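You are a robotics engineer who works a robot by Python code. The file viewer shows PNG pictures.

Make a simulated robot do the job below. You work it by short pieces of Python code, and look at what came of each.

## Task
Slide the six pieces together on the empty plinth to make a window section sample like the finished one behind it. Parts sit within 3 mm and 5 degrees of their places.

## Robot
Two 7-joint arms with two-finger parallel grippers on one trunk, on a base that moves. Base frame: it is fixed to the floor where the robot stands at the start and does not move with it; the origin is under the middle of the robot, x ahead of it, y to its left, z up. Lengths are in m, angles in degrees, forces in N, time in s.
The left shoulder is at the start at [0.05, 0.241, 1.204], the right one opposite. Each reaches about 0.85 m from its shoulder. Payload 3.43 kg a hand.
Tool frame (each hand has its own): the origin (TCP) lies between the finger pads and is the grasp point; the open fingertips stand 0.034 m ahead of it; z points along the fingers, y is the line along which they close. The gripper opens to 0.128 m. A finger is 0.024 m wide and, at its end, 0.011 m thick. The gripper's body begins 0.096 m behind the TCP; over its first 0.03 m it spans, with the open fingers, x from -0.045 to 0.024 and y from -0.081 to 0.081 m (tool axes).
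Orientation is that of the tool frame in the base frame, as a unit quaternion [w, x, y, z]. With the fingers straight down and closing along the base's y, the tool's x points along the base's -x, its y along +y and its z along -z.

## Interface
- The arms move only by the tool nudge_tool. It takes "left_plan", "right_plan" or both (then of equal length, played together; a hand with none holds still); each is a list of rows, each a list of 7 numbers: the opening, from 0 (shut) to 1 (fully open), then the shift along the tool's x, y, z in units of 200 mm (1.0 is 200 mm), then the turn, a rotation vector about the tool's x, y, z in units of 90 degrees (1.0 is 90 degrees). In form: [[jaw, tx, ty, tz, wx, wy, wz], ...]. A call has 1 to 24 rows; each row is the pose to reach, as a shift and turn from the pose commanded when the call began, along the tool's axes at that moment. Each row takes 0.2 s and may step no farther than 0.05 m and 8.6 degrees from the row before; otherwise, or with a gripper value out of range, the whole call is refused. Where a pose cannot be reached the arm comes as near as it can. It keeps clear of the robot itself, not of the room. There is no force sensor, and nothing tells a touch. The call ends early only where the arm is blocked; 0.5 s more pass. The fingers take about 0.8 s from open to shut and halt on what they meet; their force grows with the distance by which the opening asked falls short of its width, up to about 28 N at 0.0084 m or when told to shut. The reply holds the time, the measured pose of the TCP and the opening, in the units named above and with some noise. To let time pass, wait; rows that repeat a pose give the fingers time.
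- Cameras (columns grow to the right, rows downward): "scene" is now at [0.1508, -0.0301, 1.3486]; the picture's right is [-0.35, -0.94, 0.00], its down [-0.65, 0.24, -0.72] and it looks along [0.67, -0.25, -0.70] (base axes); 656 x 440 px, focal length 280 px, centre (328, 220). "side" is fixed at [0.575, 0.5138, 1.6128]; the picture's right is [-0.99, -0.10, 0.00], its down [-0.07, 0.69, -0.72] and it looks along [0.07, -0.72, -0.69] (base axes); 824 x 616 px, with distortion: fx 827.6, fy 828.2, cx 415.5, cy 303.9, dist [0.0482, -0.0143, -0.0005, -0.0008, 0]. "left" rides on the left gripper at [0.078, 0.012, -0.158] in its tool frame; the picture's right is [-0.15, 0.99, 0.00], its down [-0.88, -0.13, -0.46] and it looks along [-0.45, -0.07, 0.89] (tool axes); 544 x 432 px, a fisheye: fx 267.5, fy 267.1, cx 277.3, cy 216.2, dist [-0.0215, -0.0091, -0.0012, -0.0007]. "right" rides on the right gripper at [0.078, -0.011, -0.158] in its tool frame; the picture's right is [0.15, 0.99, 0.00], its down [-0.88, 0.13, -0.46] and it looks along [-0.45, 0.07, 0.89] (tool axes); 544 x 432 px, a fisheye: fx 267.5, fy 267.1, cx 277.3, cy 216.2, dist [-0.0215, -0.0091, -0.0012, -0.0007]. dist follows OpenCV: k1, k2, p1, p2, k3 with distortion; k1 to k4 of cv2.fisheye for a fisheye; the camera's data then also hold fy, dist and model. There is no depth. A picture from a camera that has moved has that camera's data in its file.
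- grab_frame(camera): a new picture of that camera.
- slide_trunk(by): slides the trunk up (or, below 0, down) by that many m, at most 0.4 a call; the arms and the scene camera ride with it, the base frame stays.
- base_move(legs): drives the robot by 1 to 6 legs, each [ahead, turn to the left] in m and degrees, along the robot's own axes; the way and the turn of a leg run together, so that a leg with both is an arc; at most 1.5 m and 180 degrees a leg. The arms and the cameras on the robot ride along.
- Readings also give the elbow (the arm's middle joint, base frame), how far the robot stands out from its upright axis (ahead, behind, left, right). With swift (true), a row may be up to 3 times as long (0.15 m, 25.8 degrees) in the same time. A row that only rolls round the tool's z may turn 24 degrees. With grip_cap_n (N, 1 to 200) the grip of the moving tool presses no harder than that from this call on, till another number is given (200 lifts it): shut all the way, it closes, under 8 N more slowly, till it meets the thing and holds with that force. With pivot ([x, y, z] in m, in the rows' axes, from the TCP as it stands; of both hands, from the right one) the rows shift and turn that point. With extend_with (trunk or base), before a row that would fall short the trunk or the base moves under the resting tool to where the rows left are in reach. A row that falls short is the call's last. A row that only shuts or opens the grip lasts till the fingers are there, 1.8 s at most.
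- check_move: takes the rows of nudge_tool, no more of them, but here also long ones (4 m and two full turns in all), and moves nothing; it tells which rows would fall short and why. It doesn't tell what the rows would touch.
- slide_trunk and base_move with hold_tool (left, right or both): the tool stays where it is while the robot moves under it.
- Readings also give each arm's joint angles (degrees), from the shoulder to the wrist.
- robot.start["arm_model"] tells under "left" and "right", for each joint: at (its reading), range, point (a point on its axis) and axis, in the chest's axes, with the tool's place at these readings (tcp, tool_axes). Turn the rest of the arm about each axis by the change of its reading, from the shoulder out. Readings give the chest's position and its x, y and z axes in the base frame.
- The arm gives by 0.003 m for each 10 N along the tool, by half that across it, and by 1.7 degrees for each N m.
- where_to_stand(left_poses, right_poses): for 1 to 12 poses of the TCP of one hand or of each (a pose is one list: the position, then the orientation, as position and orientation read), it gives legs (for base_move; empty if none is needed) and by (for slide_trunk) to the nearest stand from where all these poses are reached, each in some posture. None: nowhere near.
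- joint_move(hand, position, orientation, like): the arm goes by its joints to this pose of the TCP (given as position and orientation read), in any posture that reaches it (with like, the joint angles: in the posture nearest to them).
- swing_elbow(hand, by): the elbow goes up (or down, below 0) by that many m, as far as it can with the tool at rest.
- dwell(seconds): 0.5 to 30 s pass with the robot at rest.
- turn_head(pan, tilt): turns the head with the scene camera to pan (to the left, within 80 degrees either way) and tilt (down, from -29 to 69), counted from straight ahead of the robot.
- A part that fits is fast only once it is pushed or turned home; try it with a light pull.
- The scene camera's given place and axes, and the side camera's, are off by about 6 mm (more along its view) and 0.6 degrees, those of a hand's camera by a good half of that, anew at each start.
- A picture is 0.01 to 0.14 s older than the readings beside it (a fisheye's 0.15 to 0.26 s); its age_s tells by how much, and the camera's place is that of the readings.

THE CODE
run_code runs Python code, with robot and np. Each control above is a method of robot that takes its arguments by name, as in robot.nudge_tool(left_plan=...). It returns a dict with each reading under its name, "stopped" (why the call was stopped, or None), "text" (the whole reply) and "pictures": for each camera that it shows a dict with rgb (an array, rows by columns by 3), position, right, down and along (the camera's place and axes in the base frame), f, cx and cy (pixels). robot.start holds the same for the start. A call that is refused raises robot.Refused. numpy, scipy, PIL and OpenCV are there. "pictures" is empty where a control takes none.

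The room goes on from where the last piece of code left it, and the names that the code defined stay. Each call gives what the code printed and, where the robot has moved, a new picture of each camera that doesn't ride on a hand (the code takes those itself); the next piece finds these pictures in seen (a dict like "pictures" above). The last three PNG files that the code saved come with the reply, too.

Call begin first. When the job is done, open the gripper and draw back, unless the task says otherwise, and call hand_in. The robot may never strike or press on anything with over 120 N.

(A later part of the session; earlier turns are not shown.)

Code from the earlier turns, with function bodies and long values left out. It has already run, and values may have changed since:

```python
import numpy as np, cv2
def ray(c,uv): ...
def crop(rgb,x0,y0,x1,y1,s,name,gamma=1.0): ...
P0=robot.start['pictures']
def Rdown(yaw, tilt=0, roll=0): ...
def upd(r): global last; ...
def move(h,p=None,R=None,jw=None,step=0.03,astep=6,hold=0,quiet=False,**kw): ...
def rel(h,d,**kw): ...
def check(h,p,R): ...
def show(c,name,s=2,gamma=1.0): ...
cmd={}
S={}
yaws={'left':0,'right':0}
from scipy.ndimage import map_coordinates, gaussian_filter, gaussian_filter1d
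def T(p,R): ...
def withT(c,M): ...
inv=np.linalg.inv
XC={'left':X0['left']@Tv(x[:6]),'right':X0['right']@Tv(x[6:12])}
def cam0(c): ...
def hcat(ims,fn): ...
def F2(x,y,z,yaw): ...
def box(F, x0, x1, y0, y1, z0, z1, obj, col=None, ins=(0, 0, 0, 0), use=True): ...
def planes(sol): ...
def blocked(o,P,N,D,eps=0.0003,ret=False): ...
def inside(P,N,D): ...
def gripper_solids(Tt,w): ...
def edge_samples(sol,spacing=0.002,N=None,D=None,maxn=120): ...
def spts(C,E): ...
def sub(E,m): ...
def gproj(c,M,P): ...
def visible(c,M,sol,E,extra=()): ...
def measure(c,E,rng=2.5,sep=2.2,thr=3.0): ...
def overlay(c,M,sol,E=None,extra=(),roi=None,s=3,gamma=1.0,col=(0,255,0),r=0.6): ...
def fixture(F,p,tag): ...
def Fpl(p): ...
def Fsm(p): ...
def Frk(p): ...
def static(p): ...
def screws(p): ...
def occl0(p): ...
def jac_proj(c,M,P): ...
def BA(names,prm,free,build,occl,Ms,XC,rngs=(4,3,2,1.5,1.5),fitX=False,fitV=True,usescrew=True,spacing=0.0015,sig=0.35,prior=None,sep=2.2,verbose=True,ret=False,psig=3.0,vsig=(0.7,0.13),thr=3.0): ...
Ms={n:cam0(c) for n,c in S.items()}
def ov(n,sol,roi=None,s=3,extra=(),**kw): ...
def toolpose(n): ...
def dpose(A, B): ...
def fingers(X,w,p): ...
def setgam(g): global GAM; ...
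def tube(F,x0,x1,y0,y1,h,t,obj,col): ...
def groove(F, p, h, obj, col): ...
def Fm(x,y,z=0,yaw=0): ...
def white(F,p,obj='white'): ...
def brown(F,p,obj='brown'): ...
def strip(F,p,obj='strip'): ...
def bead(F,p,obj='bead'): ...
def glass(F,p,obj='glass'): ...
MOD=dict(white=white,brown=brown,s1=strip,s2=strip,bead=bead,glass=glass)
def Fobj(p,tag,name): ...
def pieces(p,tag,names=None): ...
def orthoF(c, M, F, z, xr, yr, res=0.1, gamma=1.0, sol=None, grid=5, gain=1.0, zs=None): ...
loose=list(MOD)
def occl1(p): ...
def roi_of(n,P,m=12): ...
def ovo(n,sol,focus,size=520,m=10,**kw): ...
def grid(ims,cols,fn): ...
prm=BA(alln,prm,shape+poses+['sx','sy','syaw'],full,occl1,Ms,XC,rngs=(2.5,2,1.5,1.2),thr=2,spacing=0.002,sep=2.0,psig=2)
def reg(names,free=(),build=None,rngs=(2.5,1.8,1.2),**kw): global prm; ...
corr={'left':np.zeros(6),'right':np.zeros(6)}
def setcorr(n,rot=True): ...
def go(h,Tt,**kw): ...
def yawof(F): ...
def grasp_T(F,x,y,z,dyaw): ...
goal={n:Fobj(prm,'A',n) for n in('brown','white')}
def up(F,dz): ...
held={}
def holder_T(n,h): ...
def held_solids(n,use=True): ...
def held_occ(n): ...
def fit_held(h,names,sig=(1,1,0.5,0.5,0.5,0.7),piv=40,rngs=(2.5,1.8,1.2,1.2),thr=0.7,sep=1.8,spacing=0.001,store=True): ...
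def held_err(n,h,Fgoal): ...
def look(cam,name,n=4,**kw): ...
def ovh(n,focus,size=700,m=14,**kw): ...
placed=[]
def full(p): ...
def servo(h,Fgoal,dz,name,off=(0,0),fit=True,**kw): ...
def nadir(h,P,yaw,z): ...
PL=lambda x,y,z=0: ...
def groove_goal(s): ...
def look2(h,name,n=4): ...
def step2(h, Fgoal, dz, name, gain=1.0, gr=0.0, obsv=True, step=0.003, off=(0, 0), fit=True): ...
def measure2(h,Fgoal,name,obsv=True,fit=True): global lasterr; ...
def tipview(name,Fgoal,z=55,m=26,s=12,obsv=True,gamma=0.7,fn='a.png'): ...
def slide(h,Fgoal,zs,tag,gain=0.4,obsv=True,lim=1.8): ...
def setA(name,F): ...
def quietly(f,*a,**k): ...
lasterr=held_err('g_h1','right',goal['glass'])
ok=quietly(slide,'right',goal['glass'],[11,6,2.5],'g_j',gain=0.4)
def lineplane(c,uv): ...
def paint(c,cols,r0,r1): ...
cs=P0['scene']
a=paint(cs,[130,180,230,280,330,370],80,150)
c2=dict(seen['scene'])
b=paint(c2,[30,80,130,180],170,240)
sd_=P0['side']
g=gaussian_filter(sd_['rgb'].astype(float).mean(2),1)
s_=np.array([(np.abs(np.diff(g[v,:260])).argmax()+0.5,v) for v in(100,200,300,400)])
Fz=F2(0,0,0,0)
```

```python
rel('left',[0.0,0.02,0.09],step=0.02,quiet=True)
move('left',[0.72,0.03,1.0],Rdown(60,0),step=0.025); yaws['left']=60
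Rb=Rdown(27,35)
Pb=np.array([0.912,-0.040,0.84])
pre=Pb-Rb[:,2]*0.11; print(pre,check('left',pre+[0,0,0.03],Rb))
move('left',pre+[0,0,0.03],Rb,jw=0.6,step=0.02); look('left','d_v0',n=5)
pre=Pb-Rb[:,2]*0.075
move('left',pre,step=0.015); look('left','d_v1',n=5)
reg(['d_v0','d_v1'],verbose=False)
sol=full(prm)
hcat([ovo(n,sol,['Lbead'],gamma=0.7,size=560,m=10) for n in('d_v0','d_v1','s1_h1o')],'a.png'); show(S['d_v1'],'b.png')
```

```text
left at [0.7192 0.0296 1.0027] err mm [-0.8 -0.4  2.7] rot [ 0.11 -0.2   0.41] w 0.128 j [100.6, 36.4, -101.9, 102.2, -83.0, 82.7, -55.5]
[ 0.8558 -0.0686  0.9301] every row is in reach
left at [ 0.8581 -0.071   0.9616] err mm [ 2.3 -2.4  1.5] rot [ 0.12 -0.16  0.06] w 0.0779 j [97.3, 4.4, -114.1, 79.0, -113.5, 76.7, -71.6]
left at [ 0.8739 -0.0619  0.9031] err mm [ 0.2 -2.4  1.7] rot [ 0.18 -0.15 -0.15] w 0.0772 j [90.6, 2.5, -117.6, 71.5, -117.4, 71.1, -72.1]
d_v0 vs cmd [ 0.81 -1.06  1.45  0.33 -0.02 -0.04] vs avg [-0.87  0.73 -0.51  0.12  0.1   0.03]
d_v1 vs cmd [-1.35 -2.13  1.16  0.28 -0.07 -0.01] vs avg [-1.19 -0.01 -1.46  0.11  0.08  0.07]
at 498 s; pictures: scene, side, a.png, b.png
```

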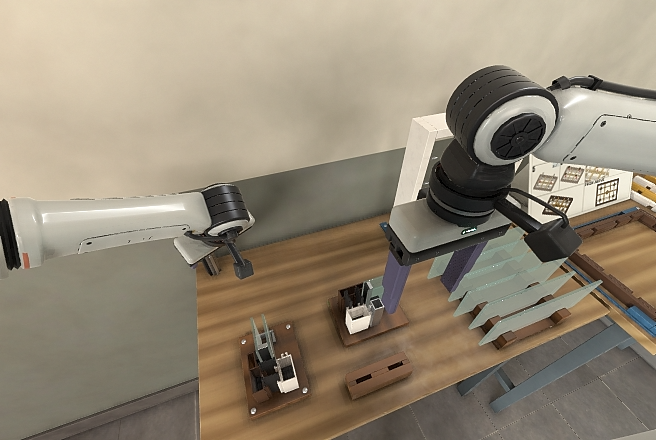

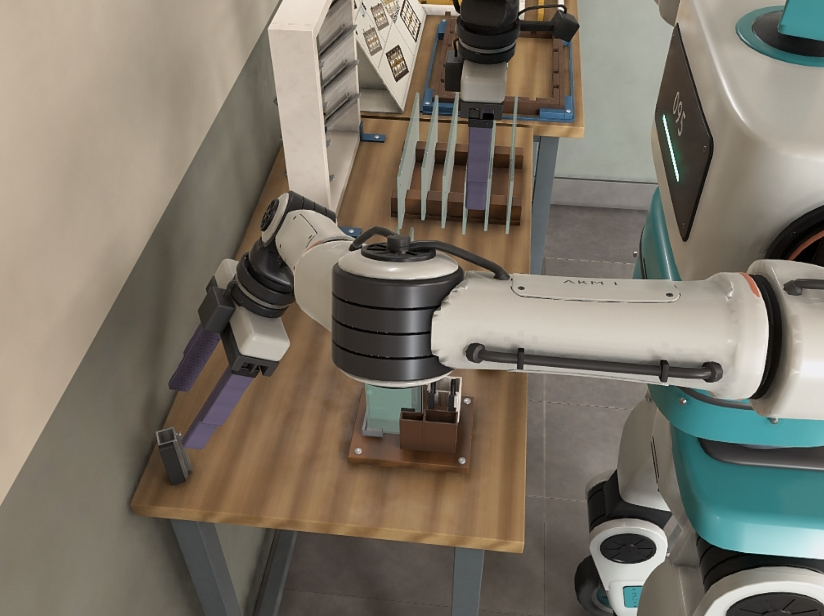

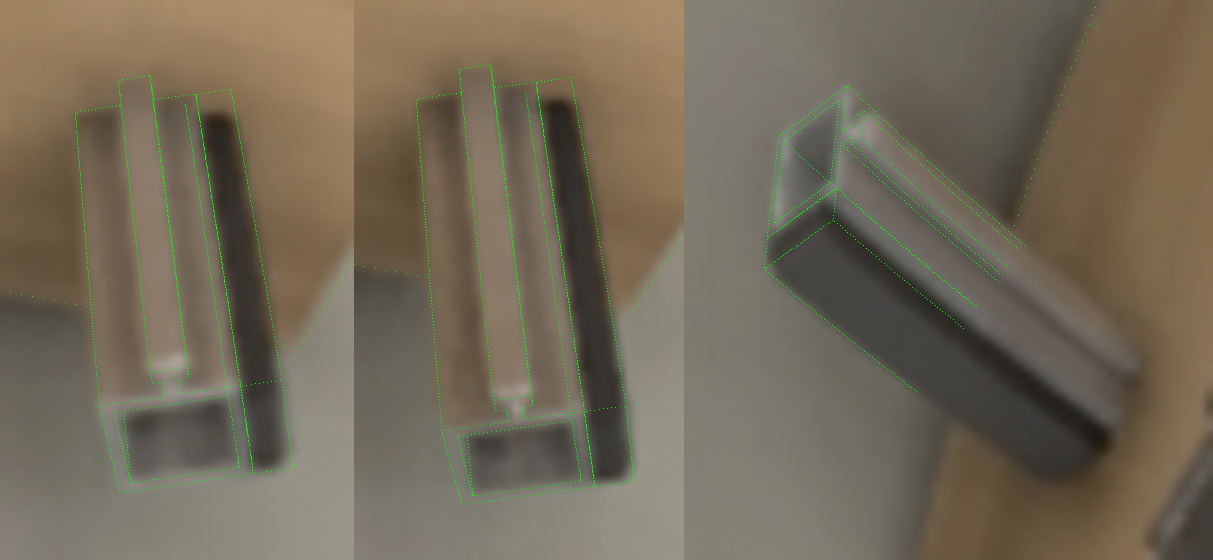

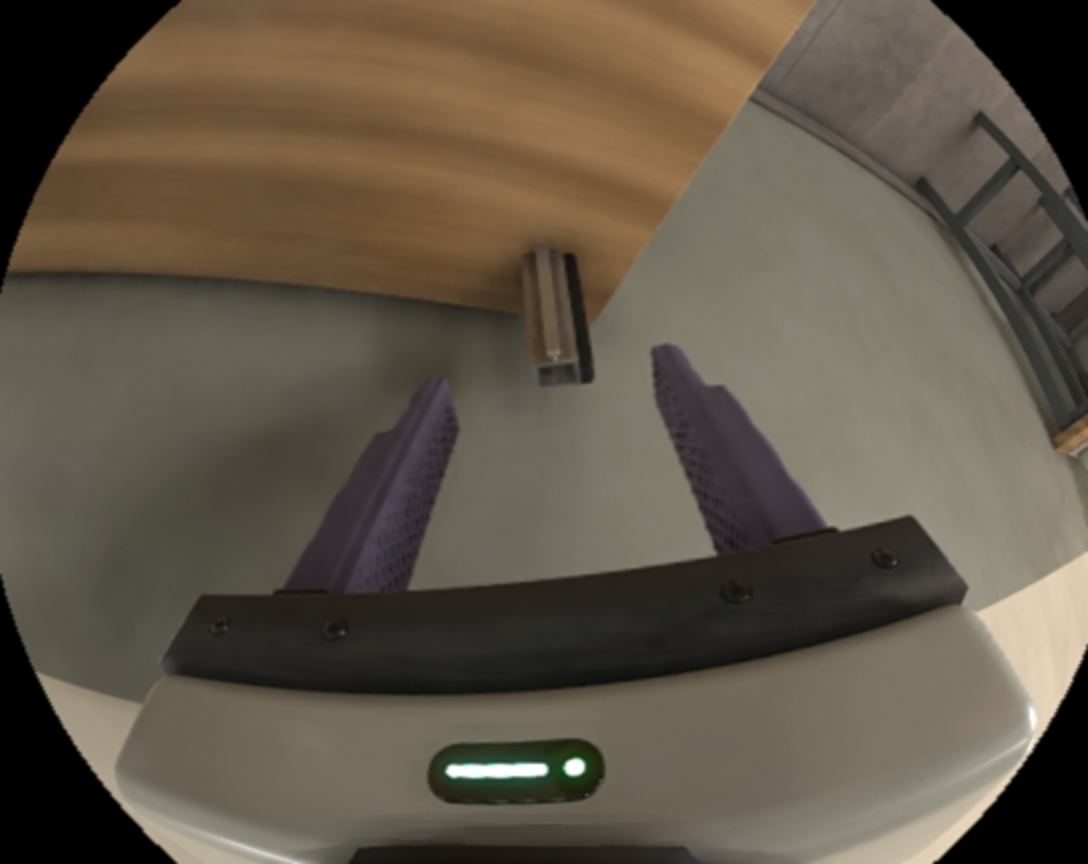

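```python
prm.update(dgx0=-6,dgy=16.2)
for n in('d_v0','d_v1'): pass
# the older views were taken before the other pieces moved: fit only the bead there
def only_bead(p): return pieces(p,'L',['bead'])
prm=BA(['d_v0','d_v1','gr1','gr2','br3'],prm,['Lbeadx','Lbeady','Lbeada','dgx0','dgy','dty','dtx','dH'],only_bead,lambda p:[],Ms,XC,rngs=(2,1.5,1.2),fitV=False,usescrew=False,thr=0.7,spacing=0.001,sep=1.5,psig=1)
Fd=Fobj(prm,'L','bead')
Rg=Fd[:3,:3]@Rdown(0,35); Q=(Fd@np.array([0.001,0.003,0.050,1]))[:3]
Tg=T(Q-Rg[:,2]*0.021,Rg); print(Tg[:3,3])
def back(Tt,d): return Tt@T(np.array([0,0,-d/1e3]),np.eye(3))
setcorr('d_v1'); corr['left'][:3]=[-0.6,-1.8,1.3]
go('left',back(Tg,45),jw=0.34,hold=3,step=0.008); look('left','d_p0'); reg(['d_p0'],verbose=False); print(last['left_width'],np.round((inv(Tg)@toolpose('d_p0'))[:3,3]*1e3,2))
sol=full(prm); ov('d_p0',sol,(200,100,360,260),5,gamma=0.7).save('a.png')
```

```text
Lbeadx=912.45(0.08) Lbeady=-40.20(0.05) Lbeada=26.80(0.32) dgx0=-6.37(0.33) dgy=17.07(0.09) dty=0.72(0.11) dtx=-15.74(0.30) dH=71.71(0.26)
{'d_v0': (567, 0.32), 'd_v1': (560, 0.27), 'gr1': (176, 0.19), 'gr2': (163, 0.19), 'br3': (390, 0.3)}
[ 0.9012 -0.0425  0.8465]
left at [ 0.8791 -0.0538  0.8848] err mm [ 0.3 -1.5  2.8] rot [-0.    0.15  0.06] w 0.0438 j [88.5, 3.0, -118.5, 69.5, -118.6, 68.6, -72.5]
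d_p0 vs cmd [-0.16 -1.29  1.16  0.06  0.04  0.14] vs avg [-0.82  0.08 -0.95  0.08  0.04  0.03]
0.0438 [ -0.43   0.26 -44.53]
at 500 s; pictures: scene, side, a.png
```

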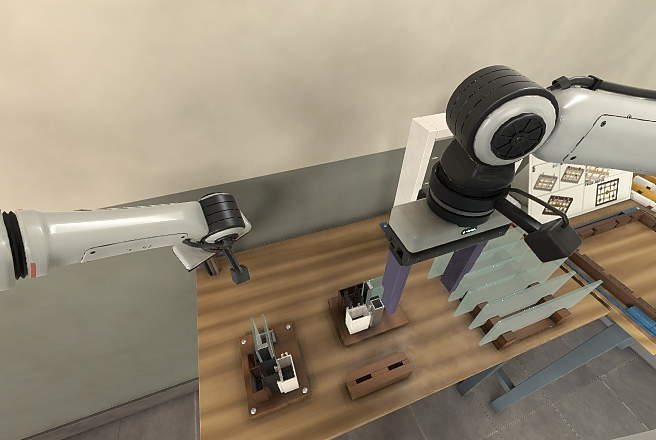

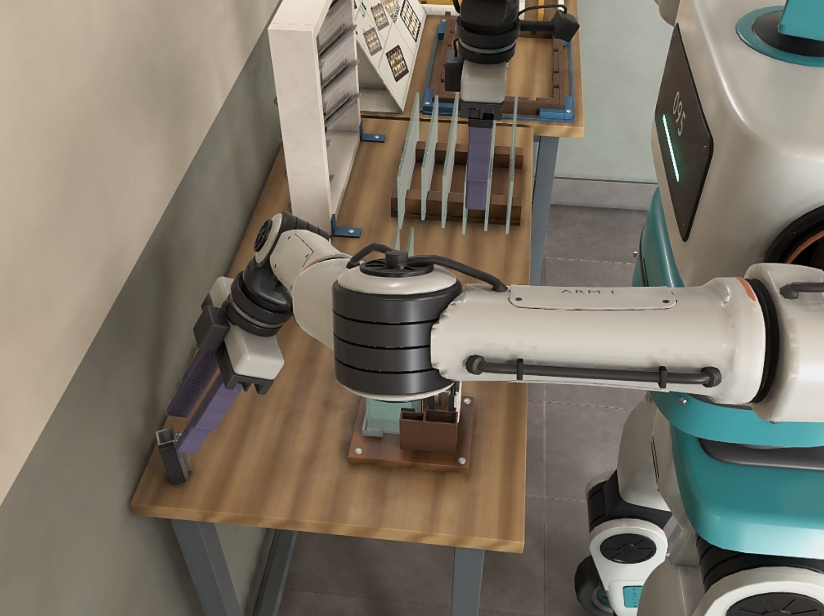

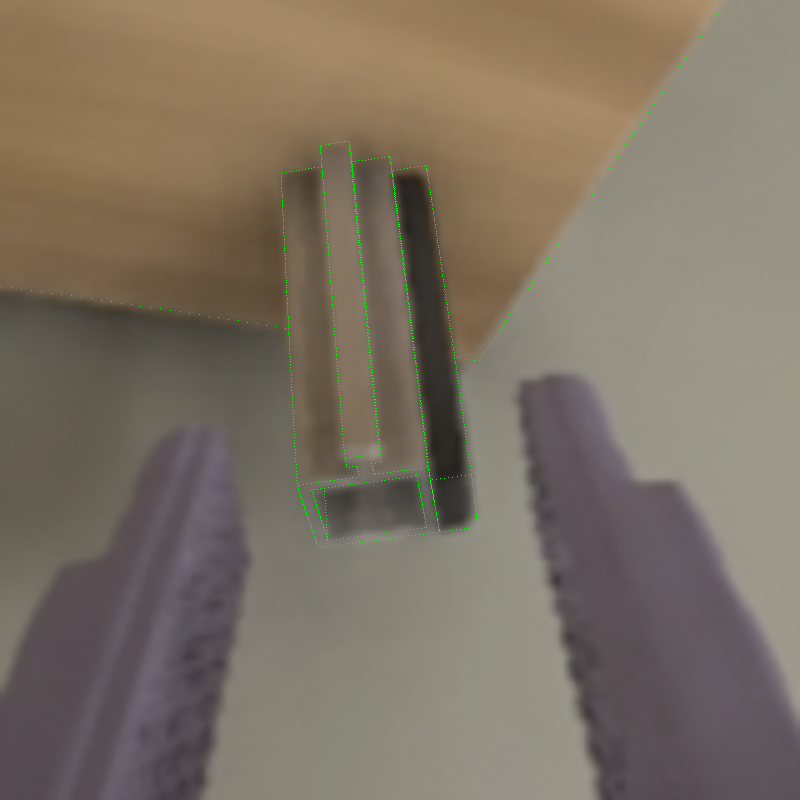

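```python
setcorr('d_p0')
go('left',Tg,step=0.006); look('left','d_p1'); reg(['d_p1'],verbose=False); e=(inv(Tg)@toolpose('d_p1'))[:3,3]*1e3; print(np.round(e,2))
assert abs(e[1])<1.8
move('left',jw=0.0,hold=4,grip_cap_n=12); print('width',last['left_width'])
loose.remove('bead'); held['left']=('bead',inv(toolpose('d_p1'))@Fd)
rel('left',[0,0,0.015],step=0.004,quiet=True); rel('left',[-0.03,0,0.05],step=0.012,quiet=True); look('left','d_up')
Fset=F2(0.82,-0.05,prm['tz']/1e3,-30)
Th=up(Fset,65)@inv(held['left'][1]); print(check('left',Th[:3,3],Th[:3,:3]))
show(S['d_up'],'a.png')
```

```text
left at [ 0.9011 -0.0428  0.8472] err mm [-0.3 -1.6  1.9] rot [-0.12  0.18  0.34] w 0.0438 j [83.2, 0.8, -119.7, 59.1, -119.4, 63.2, -76.7]
d_p1 vs cmd [-0.58 -1.88  0.9  -0.09  0.06  0.22] vs avg [-0.79  0.32 -0.84  0.12  0.05 -0.02]
[ 0.67 -0.33 -0.16]
left at [ 0.9011 -0.0426  0.8475] err mm [-0.3 -1.4  2.2] rot [-0.24  0.18 -0.07] w 0.0276 j [83.3, 1.0, -119.8, 59.4, -119.6, 63.0, -76.8]
width 0.0276
every row is in reach
at 508 s; pictures: scene, side, a.png
```

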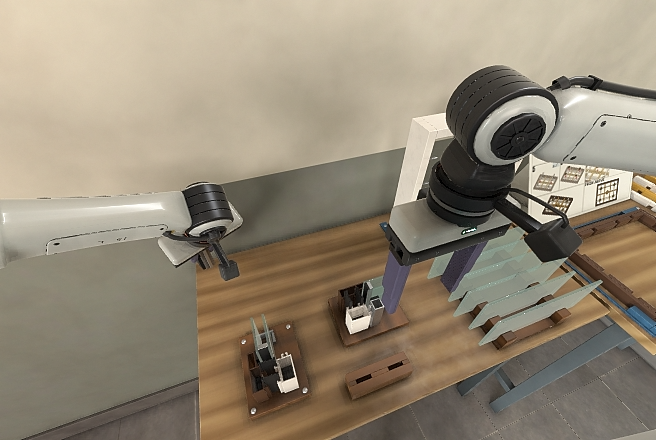

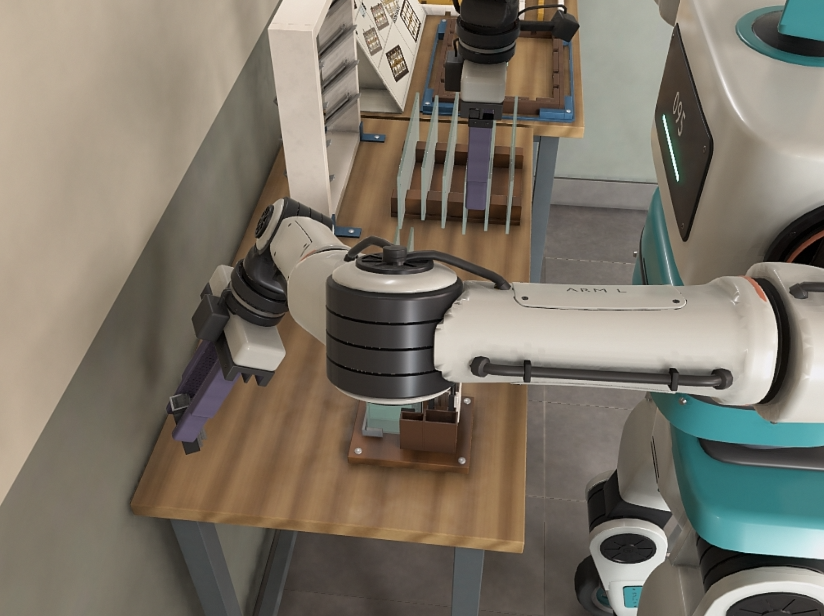

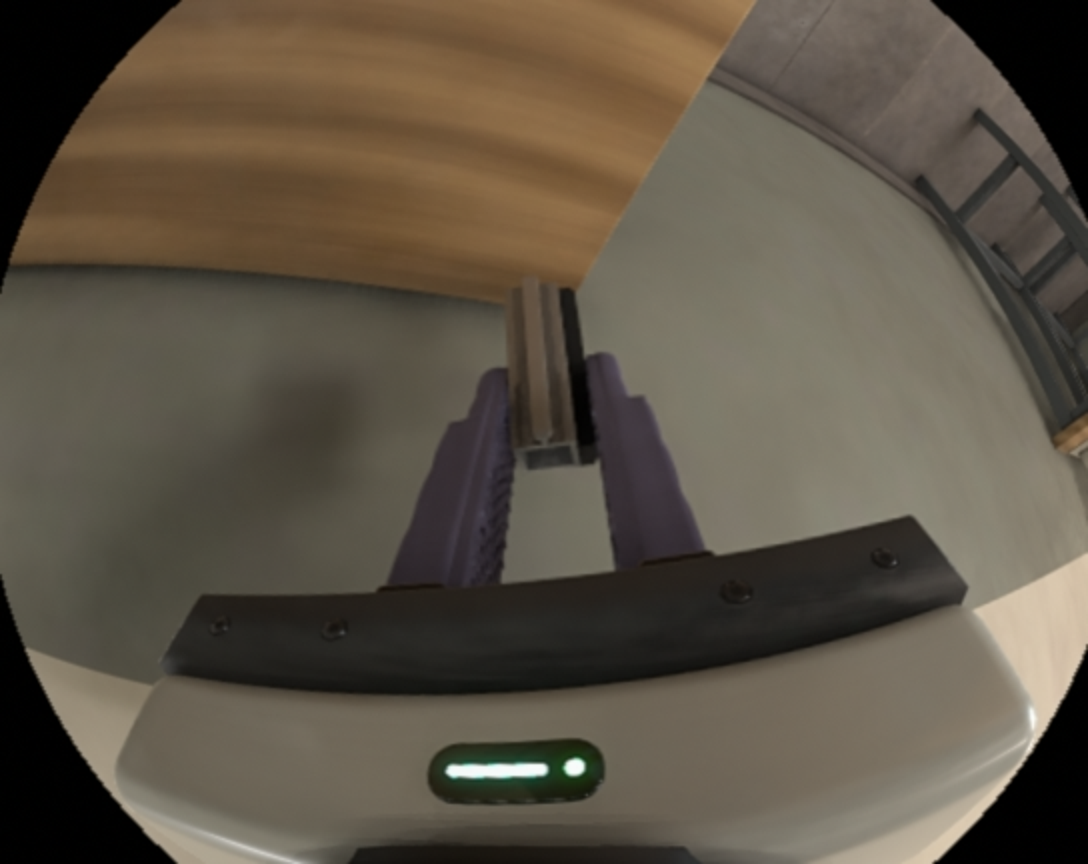

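```python
corr['left']=np.array([-0.4,-1.5,1.2,0,0.05,0.1])
go('left',Th,step=0.015,astep=4)
go('left',up(Fset,12)@inv(held['left'][1]),step=0.01); look('left','d_s0'); reg(['d_s0'],verbose=False)
fit_held('left',['d_s0'],sig=(0.5,0.5,0.3,0.4,0.4,0.6),piv=50,rngs=(2,1.5,1.2),sep=1.5)
lasterr=held_err('d_s0','left',Fset); print(lasterr)
quietly(step2,'left',Fset,3,'d_s1',gain=0.5,gr=0.7,obsv=False,step=0.003)
quietly(step2,'left',Fset,-0.3,'d_s2',gain=0,obsv=False,step=0.001)
ovh('d_s2',['Hbead'],size=700,gamma=0.7,m=30).save('a.png')
```

```text
left at [ 0.8117 -0.0411  0.9107] err mm [ 0.1 -0.8  0.7] rot [-0.21 -0.09  0.04] w 0.0276 j [99.0, 29.7, -125.5, 103.1, -127.6, 36.2, -112.2]
left at [ 0.8118 -0.0423  0.8584] err mm [ 0.2 -2.   1.4] rot [-0.35 -0.05  0.11] w 0.0276 j [90.5, 28.4, -124.9, 98.2, -136.3, 34.7, -108.7]
d_s0 vs cmd [-1.95 -0.53  1.67 -0.3  -0.14  0.18] vs avg [-1.54  1.37  0.04  0.04 -0.09  0.13]
held bead d [ 0.08 -0.53 -0.04  0.01 -0.24  0.22] sd [0.32 0.06 0.22 0.08 0.28 0.31] [('d_s0', 474, 0.2)]
[-1.169  -0.6327 12.5017 -0.1592 -0.5521  0.2961]
d_s1 vs cmd [-1.29 -1.04  1.98  0.06 -0.08  0.41] vs avg [-2.03  1.35  0.18  0.02 -0.01  0.09]
>> d_s1 [ 0.08 -0.05  3.18  0.25 -0.01  0.35] w 0.0276
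d_s2 vs cmd [-0.56  0.04  3.65 -0.05 -0.14  0.39] vs avg [-1.8   0.95 -0.16  0.02 -0.02  0.19]
>> d_s2 [ 0.35  1.17  1.39  0.18 -0.15  0.36] w 0.0276
at 517 s; pictures: scene, side, a.png
```

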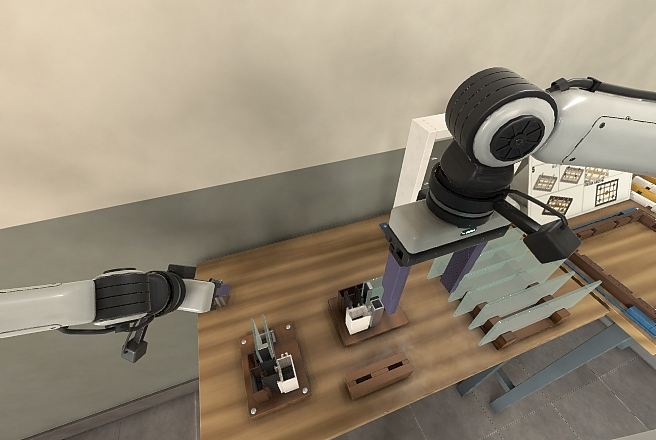

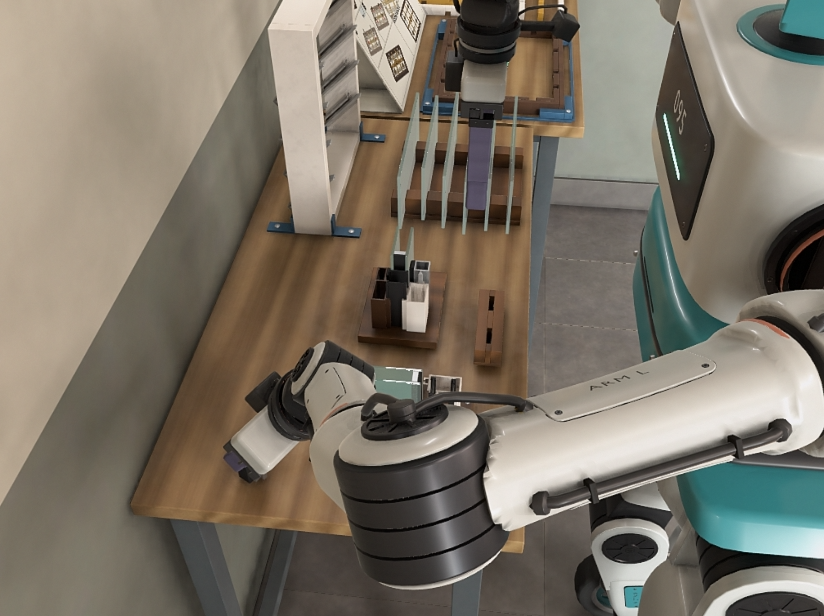

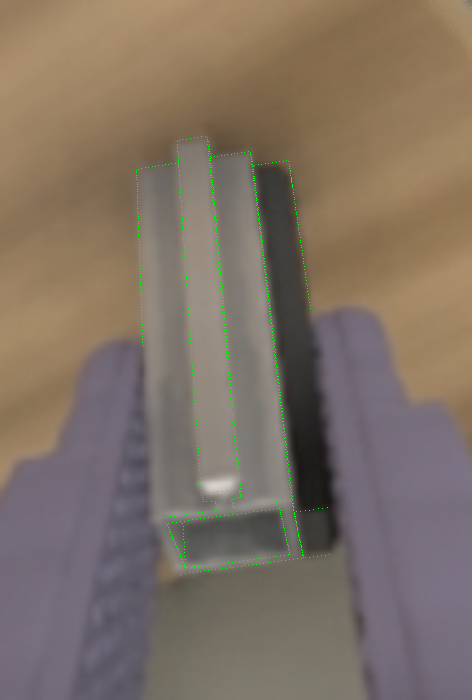

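```python
rel('left',[0,0,0.001],step=0.001,quiet=True)
F=toolpose('d_s2')@held['left'][1]
move('left',jw=0.26,hold=2,quiet=True); move('left',jw=0.42,hold=1,quiet=True); held.pop('left')
prm.update(Lbeadx=F[0,3]*1e3,Lbeady=F[1,3]*1e3,Lbeada=yawof(F)); loose.append('bead')
p,R=cmd['left']; move('left',p-R[:,2]*0.075,step=0.01,quiet=True); look('left','d_r0')
rel('left',[0,0,0.05],quiet=True)
Fd=Fobj(prm,'L','bead'); Tg=grasp_T(Fd,-2.7,0.7,prm['dH']+34-14,90)
go('left',up(Tg,70),step=0.02,astep=5); yaws['left']=60; look('left','d_r1')
go('left',up(Tg,26),step=0.01); look('left','d_r2')
reg(['d_r0','d_r1','d_r2'],['Lbeadx','Lbeady','Lbeada'],spacing=0.001,sep=1.5)
sol=full(prm)
hcat([ovo(n,sol,['Lbead'],gamma=0.7,size=600,m=12) for n in('d_r0','d_r1','d_r2')],'a.png')
```

```text
left at [ 0.8185 -0.0478  0.9392] err mm [-1.  -0.5  1.9] rot [-0.08  0.37  0.03] w 0.0536 j [95.2, 11.5, -110.6, 65.1, -76.3, 74.9, -69.5]
left at [ 0.8191 -0.0471  0.8941] err mm [-0.4  0.2  0.8] rot [-0.22  0.16 -0.13] w 0.0536 j [90.6, 10.4, -112.0, 62.8, -78.7, 71.1, -70.1]
Lbeadx=821.60(0.10) Lbeady=-50.19(0.09) Lbeada=-31.33(0.33)
{'d_r0': (2363, 0.4), 'd_r1': (1994, 0.36), 'd_r2': (1829, 0.45)}
d_r0 vs cmd [-1.38 -0.37  1.98  0.18 -0.19 -0.05] vs avg [-1.83  0.73 -0.12  0.23  0.    0.1 ]
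d_r1 vs cmd [-0.47 -1.74  3.24 -0.02  0.37 -0.28] vs avg [ 0.25 -0.88  1.77  0.25  0.21 -0.17]
d_r2 vs cmd [-0.58 -1.28  2.39 -0.01  0.44 -0.32] vs avg [-0.24 -1.05  1.43  0.18  0.27 -0.18]
at 530 s; pictures: scene, side, a.png
```

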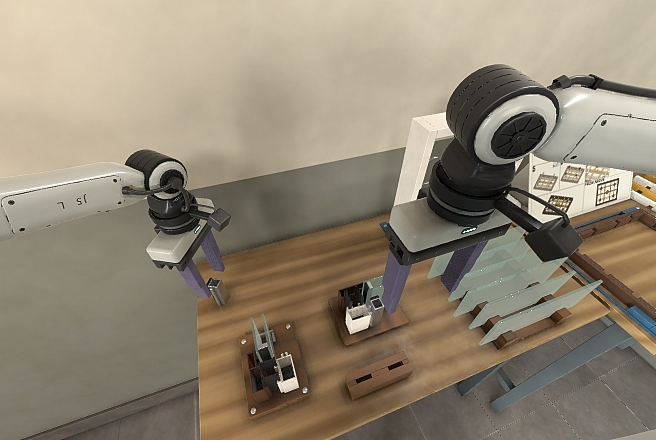

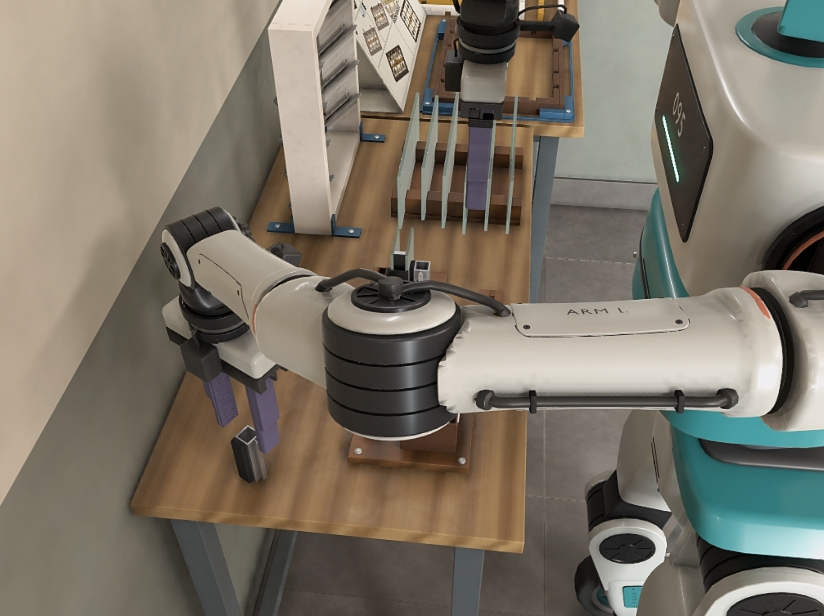

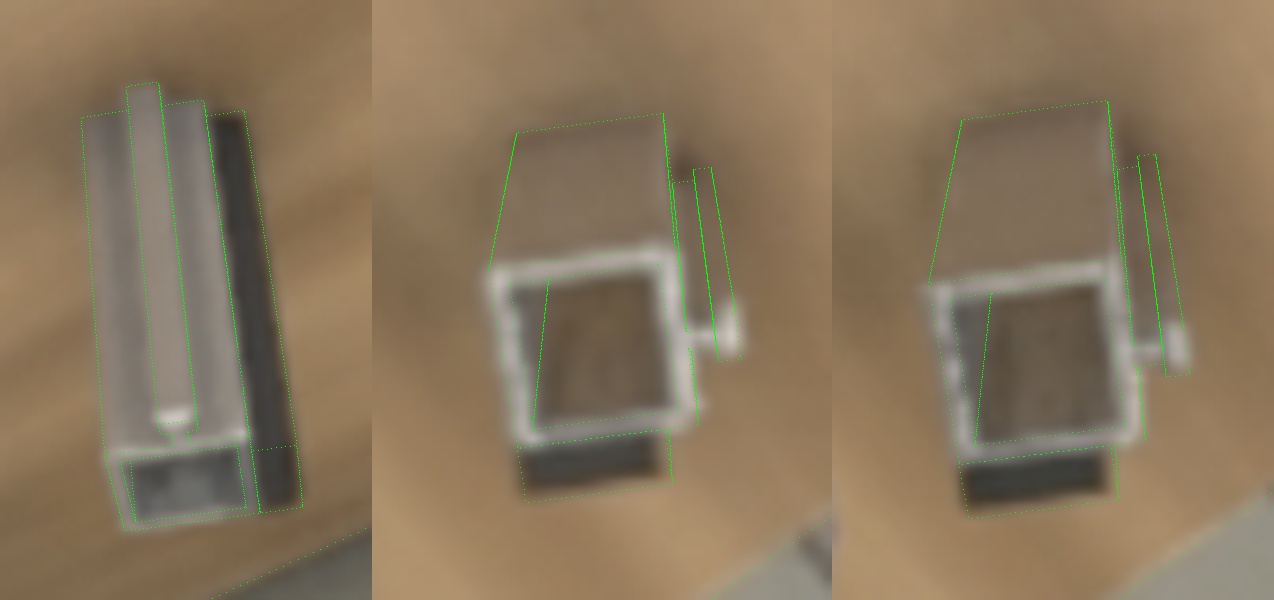

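```python
def bead(F,p,obj='bead'):
    a,b,h=p['da'],p['db'],p['dH']
    o=tube(F,-a,a,-b,b,h,p['dwall'],obj,'alu')
    o.append(box(F,p['dgx0'],p['dgx1'],b,p['dgy'],0,h,obj,'black'))
    y=p['dty']; ht=h-p['dtd']
    o.append(box(F,p['dtx']+p['sht'],-a,y-p['sw'],y+p['sw'],0,ht,obj,'alu')); o.append(box(F,p['dtx'],p['dtx']+p['sht'],y-p['dhw'],y+p['dhw'],0,ht,obj,'alu'))
    return o
MOD['bead']=bead; prm.update(dtd=2.0,dhw=2.6,dgx0=-5.5)
reg(['d_r0','d_r1','d_r2'],['Lbeadx','Lbeady','Lbeada','da','db','dty','dtx','dhw','dtd','dH','dgx0','dgy'],spacing=0.0007,sep=1.5,psig=0.7,thr=0.6,rngs=(1.5,1.2,1.2))
sol=full(prm)
ims=[ovo(n,sol,['Lbead'],gamma=0.7,size=560,m=8) for n in('d_r0','d_r1','d_r2')]
raw=[]
for n in('d_r0','d_r2'):
    r=roi_of(n,np.vstack([s['P'] for s in sol if s['obj']=='Lbead']),8); raw.append(crop(S[n]['rgb'],*r,560/max(r[2]-r[0],r[3]-r[1]),'tmp.jpg',0.8))
raw.append(crop(S['d_up']['rgb'],240,125,315,245,560/120,'tmp.jpg',0.7))
grid(ims+raw,3,'a.png')
```

```text
Lbeadx=821.60(0.09) Lbeady=-50.23(0.08) Lbeada=-31.50(0.19) da=10.19(0.05) db=10.50(0.05) dty=0.49(0.10) dtx=-15.86(0.18) dhw=2.84(0.09) dtd=2.12(0.41) dH=71.88(0.20) dgx0=-5.57(0.15) dgy=17.38(0.10)
{'d_r0': (3640, 0.34), 'd_r1': (2771, 0.35), 'd_r2': (2659, 0.42)}
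d_r0 vs cmd [-1.39 -0.39  2.02  0.19 -0.22 -0.06] vs avg [-1.84  0.71 -0.08  0.24 -0.03  0.09]
d_r1 vs cmd [-0.43 -1.79  3.35 -0.    0.38 -0.28] vs avg [ 0.28 -0.92  1.88  0.26  0.22 -0.18]
d_r2 vs cmd [-0.55 -1.34  2.49  0.01  0.43 -0.34] vs avg [-0.21 -1.1   1.52  0.2   0.27 -0.2 ]
at 530 s; pictures: a.png
```

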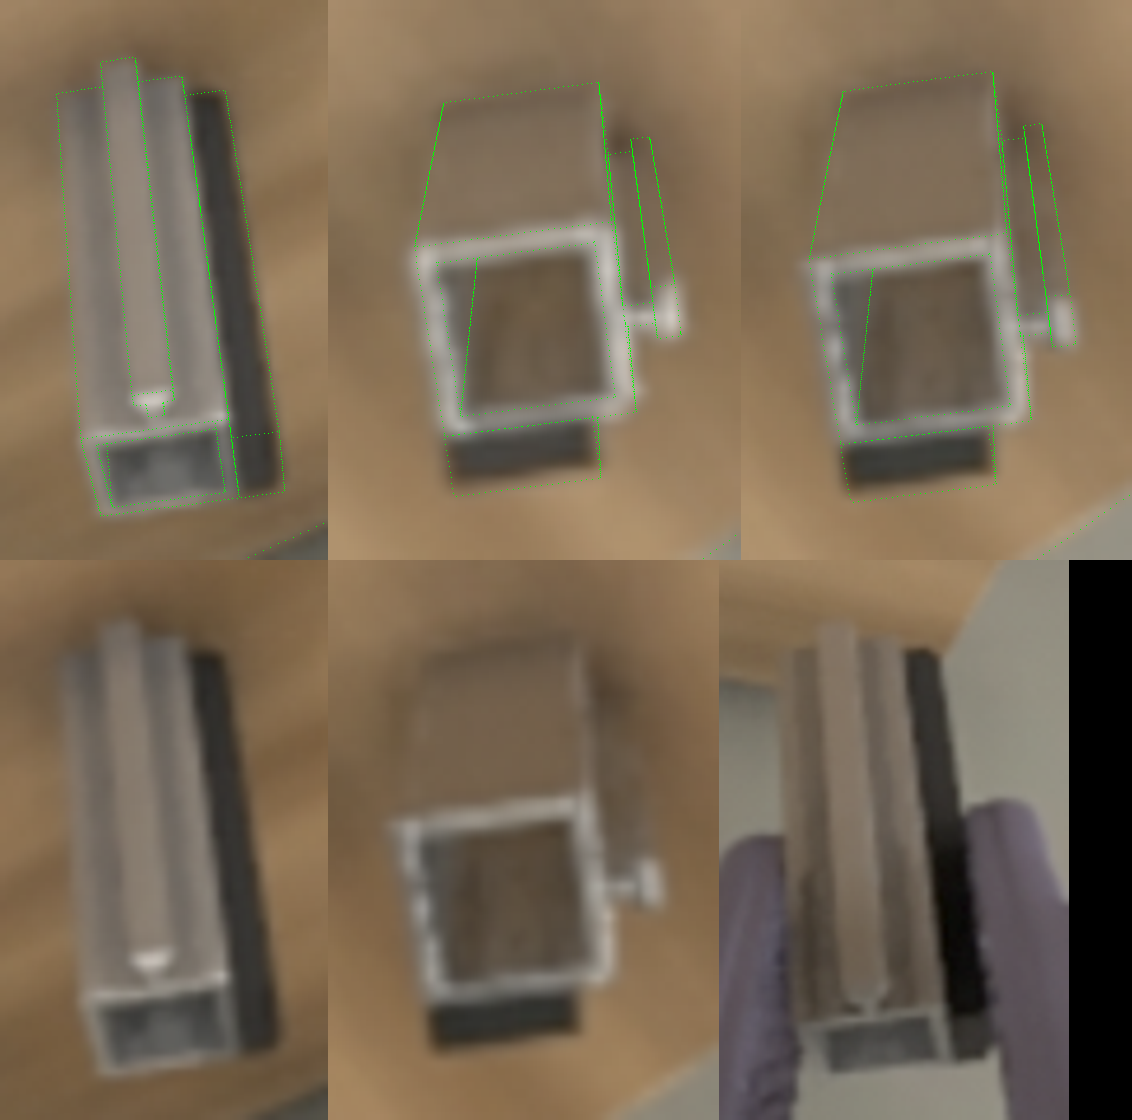

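```python
Fd=Fobj(prm,'L','bead'); Tg=grasp_T(Fd,-2.84,-1.0,prm['dH']+34-13.5,90)
setcorr('d_r2'); corr['left'][3:]=[-0.1,0.25,-0.15]; corr['left'][2]=2.0
go('left',Tg,step=0.006,jw=0.33); look('left','d_r3'); reg(['d_r3'],verbose=False); e=dpose(toolpose('d_r3'),Tg); print(np.round(e,2))
assert np.abs(e[:3]).max()<1.8
move('left',jw=0.0,hold=4,grip_cap_n=14); print('width',last['left_width'])
loose.remove('bead'); held['left']=('bead',inv(toolpose('d_r3'))@Fd)
rel('left',[0,0,0.015],step=0.004,quiet=True); rel('left',[0,0,0.115],step=0.02,quiet=True); look('left','d_up2'); reg(['d_up2'],verbose=False)
def bead_goal(): return Fobj(prm,'A','white')@Fm(36.95,prm['wby']-prm['dty'])
goal['bead']=bead_goal(); print((inv(Fpl(prm))@goal['bead'])[:3,3]*1e3)
corr['left']=np.array([0.2,-1.8,1.9,0,0,0])
Th=up(goal['bead']@Fm(0,-8),116)@inv(held['left'][1]); print(Th[:3,3],cmd['left'][0])
go('left',Th,step=0.02,astep=5); look('left','d_h0'); reg(['d_h0'],verbose=False)
fit_held('left',['d_up2','d_h0'],sig=(0.7,0.7,0.5,0.5,0.5,1.0),piv=65,rngs=(2,1.5,1.2),sep=1.5,spacing=0.0007)
print(held_err('d_h0','left',goal['bead']))
hcat([ovh('d_up2',['Hbead'],size=700,gamma=0.7,m=20),ovh('d_h0',['Hbead','plinth'],size=900,gamma=0.7)],'a.png')
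```

```text
left at [ 0.8183 -0.0473  0.8723] err mm [-0.9  1.   2.7] rot [ 0.1   0.36 -0.09] w 0.0422 j [88.3, 9.4, -112.8, 61.2, -80.1, 69.1, -71.3]
d_r3 vs cmd [-0.48 -1.7   3.31  0.15  0.41 -0.31] vs avg [-0.2  -1.87  0.91  0.17  0.28 -0.22]
[ 0.08 -0.36  1.31  0.25  0.16 -0.16]
left at [ 0.8184 -0.0468  0.8726] err mm [-0.8  1.5  3. ] rot [ 0.06  0.21 -0.09] w 0.0259 j [88.3, 9.5, -112.8, 61.3, -80.1, 69.1, -71.3]
width 0.0259
d_up2 vs cmd [-0.23 -2.42  4.9   0.21  0.37 -0.32] vs avg [ 0.12 -0.41  1.44  0.18  0.11 -0.19]
[  0.8729 -26.6513   0.    ]
[ 0.639  -0.1618  1.0029] [ 0.8192 -0.0483  0.9996]
left at [ 0.6387 -0.161   1.0029] err mm [-0.1 -1.   1.9] rot [-0.13  0.06 -0.02] w 0.0259 j [109.1, 4.0, -108.2, 98.1, -72.2, 71.6, -3.8]
d_h0 vs cmd [-0.28 -1.29  1.34 -0.11  0.07 -0.12] vs avg [-0.66  0.2   0.07 -0.03  0.05 -0.04]
held bead d [-0.08 -0.48  0.66 -0.08 -0.18  0.39] sd [0.06 0.17 0.38 0.11 0.13 0.32] [('d_up2', 407, 0.28), ('d_h0', 404, 0.33)]
[ -0.4762  -8.2642 116.0924  -0.1934  -0.1094   0.2698]
at 541 s; pictures: scene, side, a.png
```

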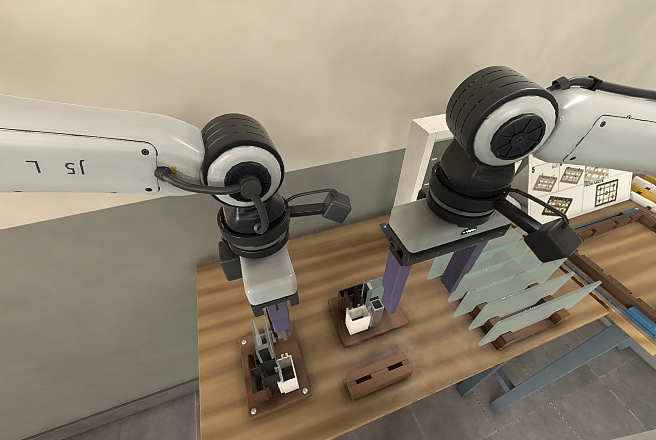

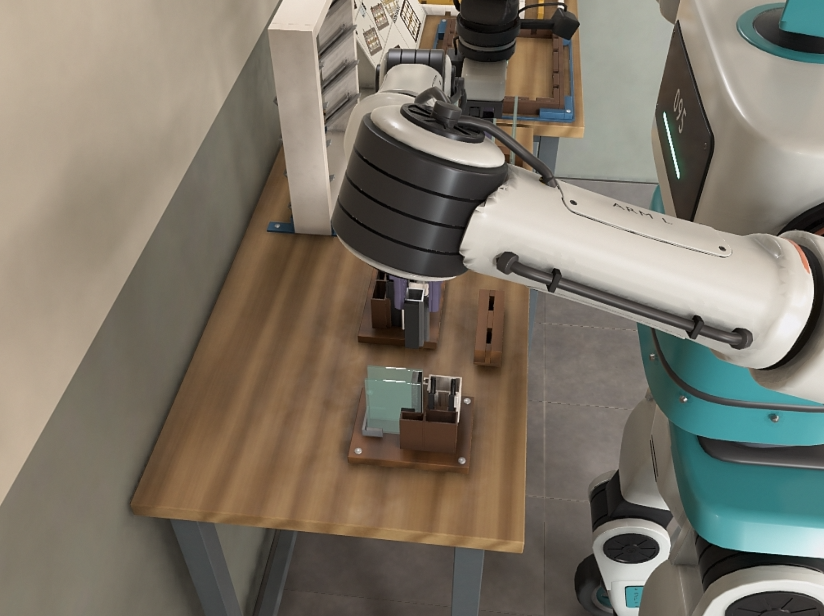

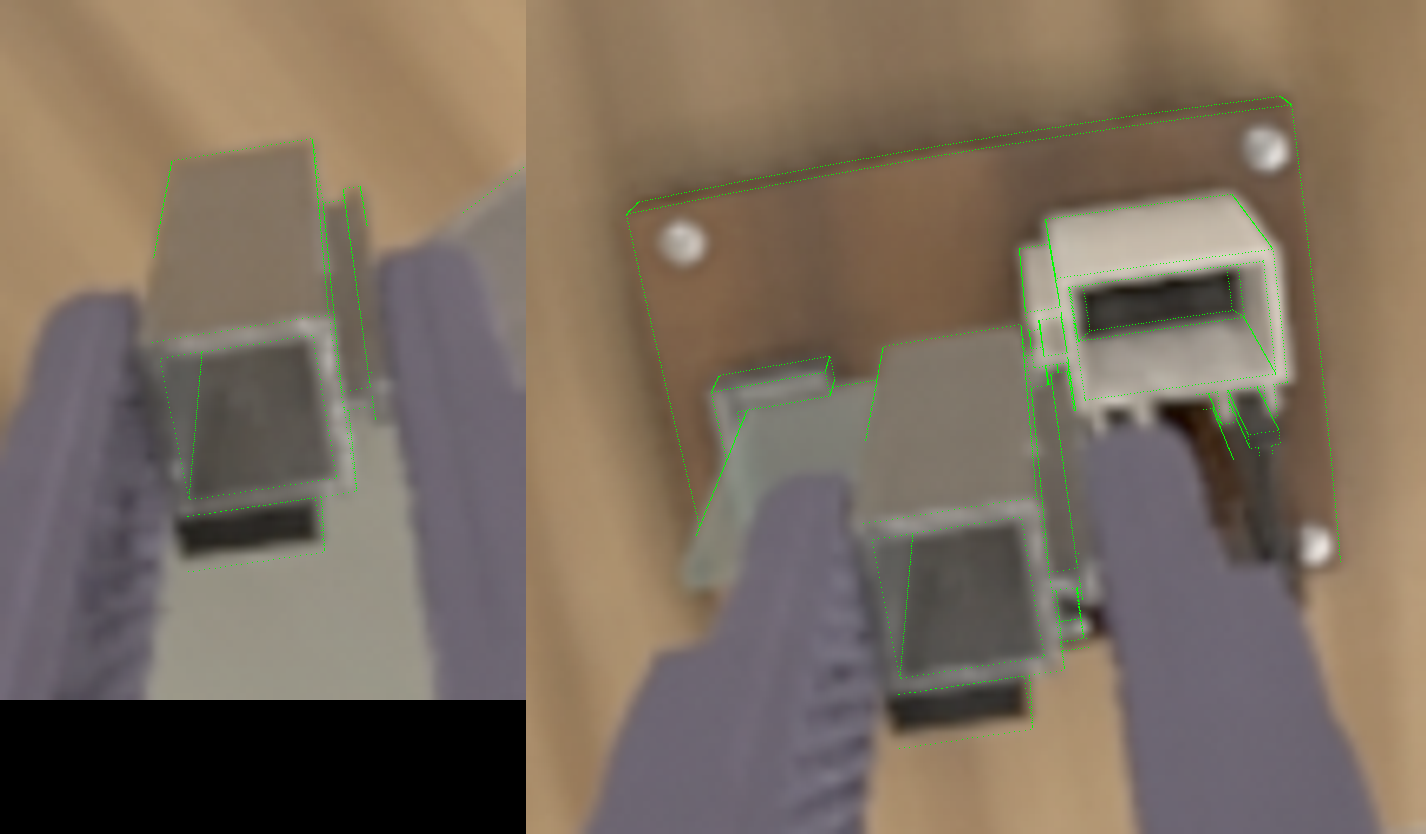

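```python
lasterr=held_err('d_h0','left',goal['bead'])
quietly(step2,'left',goal['bead'],78,'d_h1',gain=1.0,gr=0.6,step=0.008,obsv=False,off=(0,-3))
quietly(step2,'left',goal['bead'],65,'d_h2',gain=0.9,gr=0.5,step=0.004,obsv=False,off=(0,0))
reg(['d_h1','d_h2'],['Awhitex','Awhitey','Awhitea'],spacing=0.001,psig=0.3,rngs=(1.5,1.2)); goal['bead']=bead_goal(); lasterr=held_err('d_h2','left',goal['bead']); print(lasterr)
quietly(step2,'left',goal['bead'],60,'d_h3',gain=0.6,gr=0.3,obsv=False)
tipview('d_h3',goal['bead']@Fm(-12,0),obsv=False,m=30,s=12,gamma=0.8)
```

```text
d_h1 vs cmd [-0.38 -1.33  1.4  -0.17 -0.05 -0.01] vs avg [-0.02  0.55 -0.48 -0.02 -0.02 -0.06]
>> d_h1 [ 0.1  -3.11 78.13 -0.13 -0.14  0.19] w 0.0259
d_h2 vs cmd [-0.12 -0.64  1.39 -0.28 -0.12  0.07] vs avg [ 0.2   0.62 -1.09 -0.01 -0.03 -0.1 ]
>> d_h2 [ 0.47  0.21 65.03 -0.17 -0.19  0.16] w 0.0259
Awhitex=-36.42(0.10) Awhitey=-23.69(0.11) Awhitea=-0.53(0.24)
{'d_h1': (1588, 0.3), 'd_h2': (1533, 0.29)}
d_h1 vs cmd [-0.46 -1.33  1.32 -0.16 -0.02  0.02] vs avg [-0.09  0.55 -0.55 -0.01  0.01 -0.03]
d_h2 vs cmd [-0.31 -0.61  1.27 -0.28 -0.14  0.1 ] vs avg [ 0.02  0.65 -1.21 -0.01 -0.05 -0.07]
[ 0.6821  0.2245 64.9149 -0.1665 -0.2042  0.2543]
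d_h3 vs cmd [ 0.66 -0.58  0.79 -0.3  -0.23  0.19] vs avg [ 0.31  1.04 -0.32  0.01 -0.06 -0.1 ]
>> d_h3 [ 1.18  0.1  59.55 -0.14 -0.13  0.24] w 0.0259
at 546 s; pictures: scene, side, a.png
```

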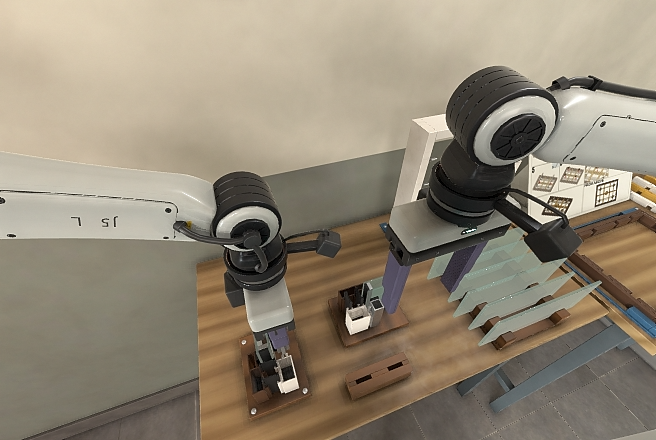

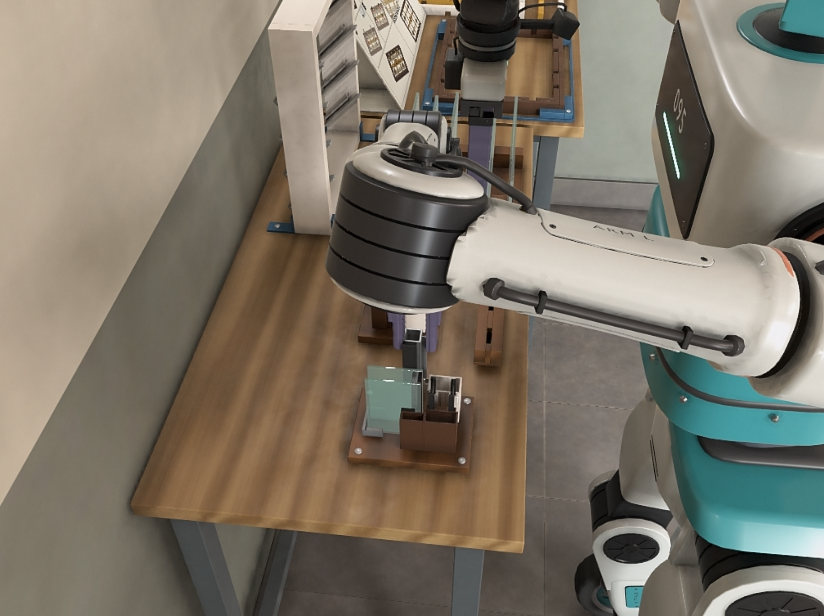

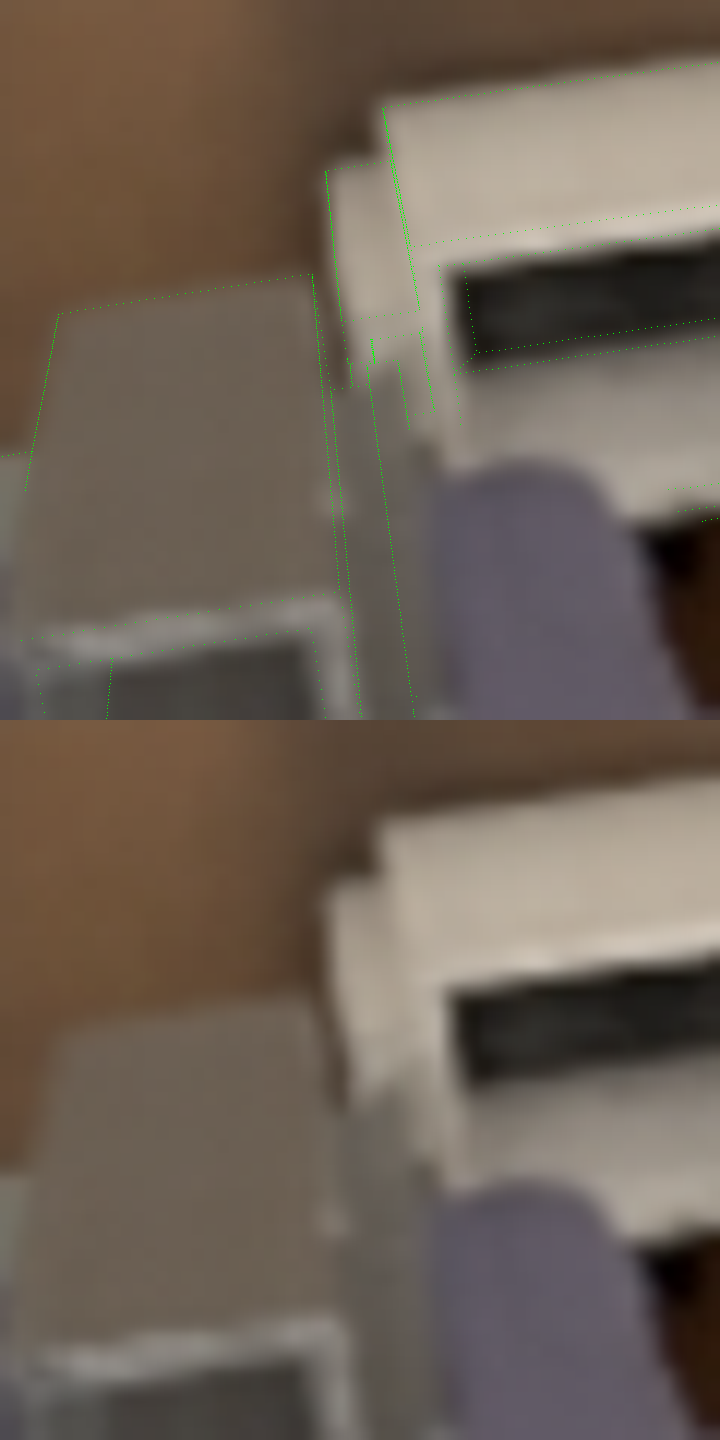

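```python
quietly(step2,'left',goal['bead'],58,'d_h4',gain=0.7,gr=0.0,obsv=False)
quietly(step2,'left',goal['bead'],56.3,'d_h5',gain=0.5,gr=0.0,obsv=False)
tipview('d_h5',goal['bead']@Fm(-12,0),obsv=False,m=26,s=12,gamma=0.8)
```

```text
d_h4 vs cmd [ 0.37 -1.16  1.32 -0.33 -0.17  0.18] vs avg [-0.64  0.59  0.34  0.01 -0.   -0.03]
>> d_h4 [-0.1  -0.59 58.57 -0.15  0.03  0.17] w 0.0259
d_h5 vs cmd [ 0.59 -0.41  2.38 -0.34 -0.21  0.19] vs avg [-0.02  0.24 -0.03 -0.01 -0.04 -0.08]
>> d_h5 [ 0.05  0.41 57.37 -0.17  0.12  0.13] w 0.0259
at 548 s; pictures: scene, side, a.png
```

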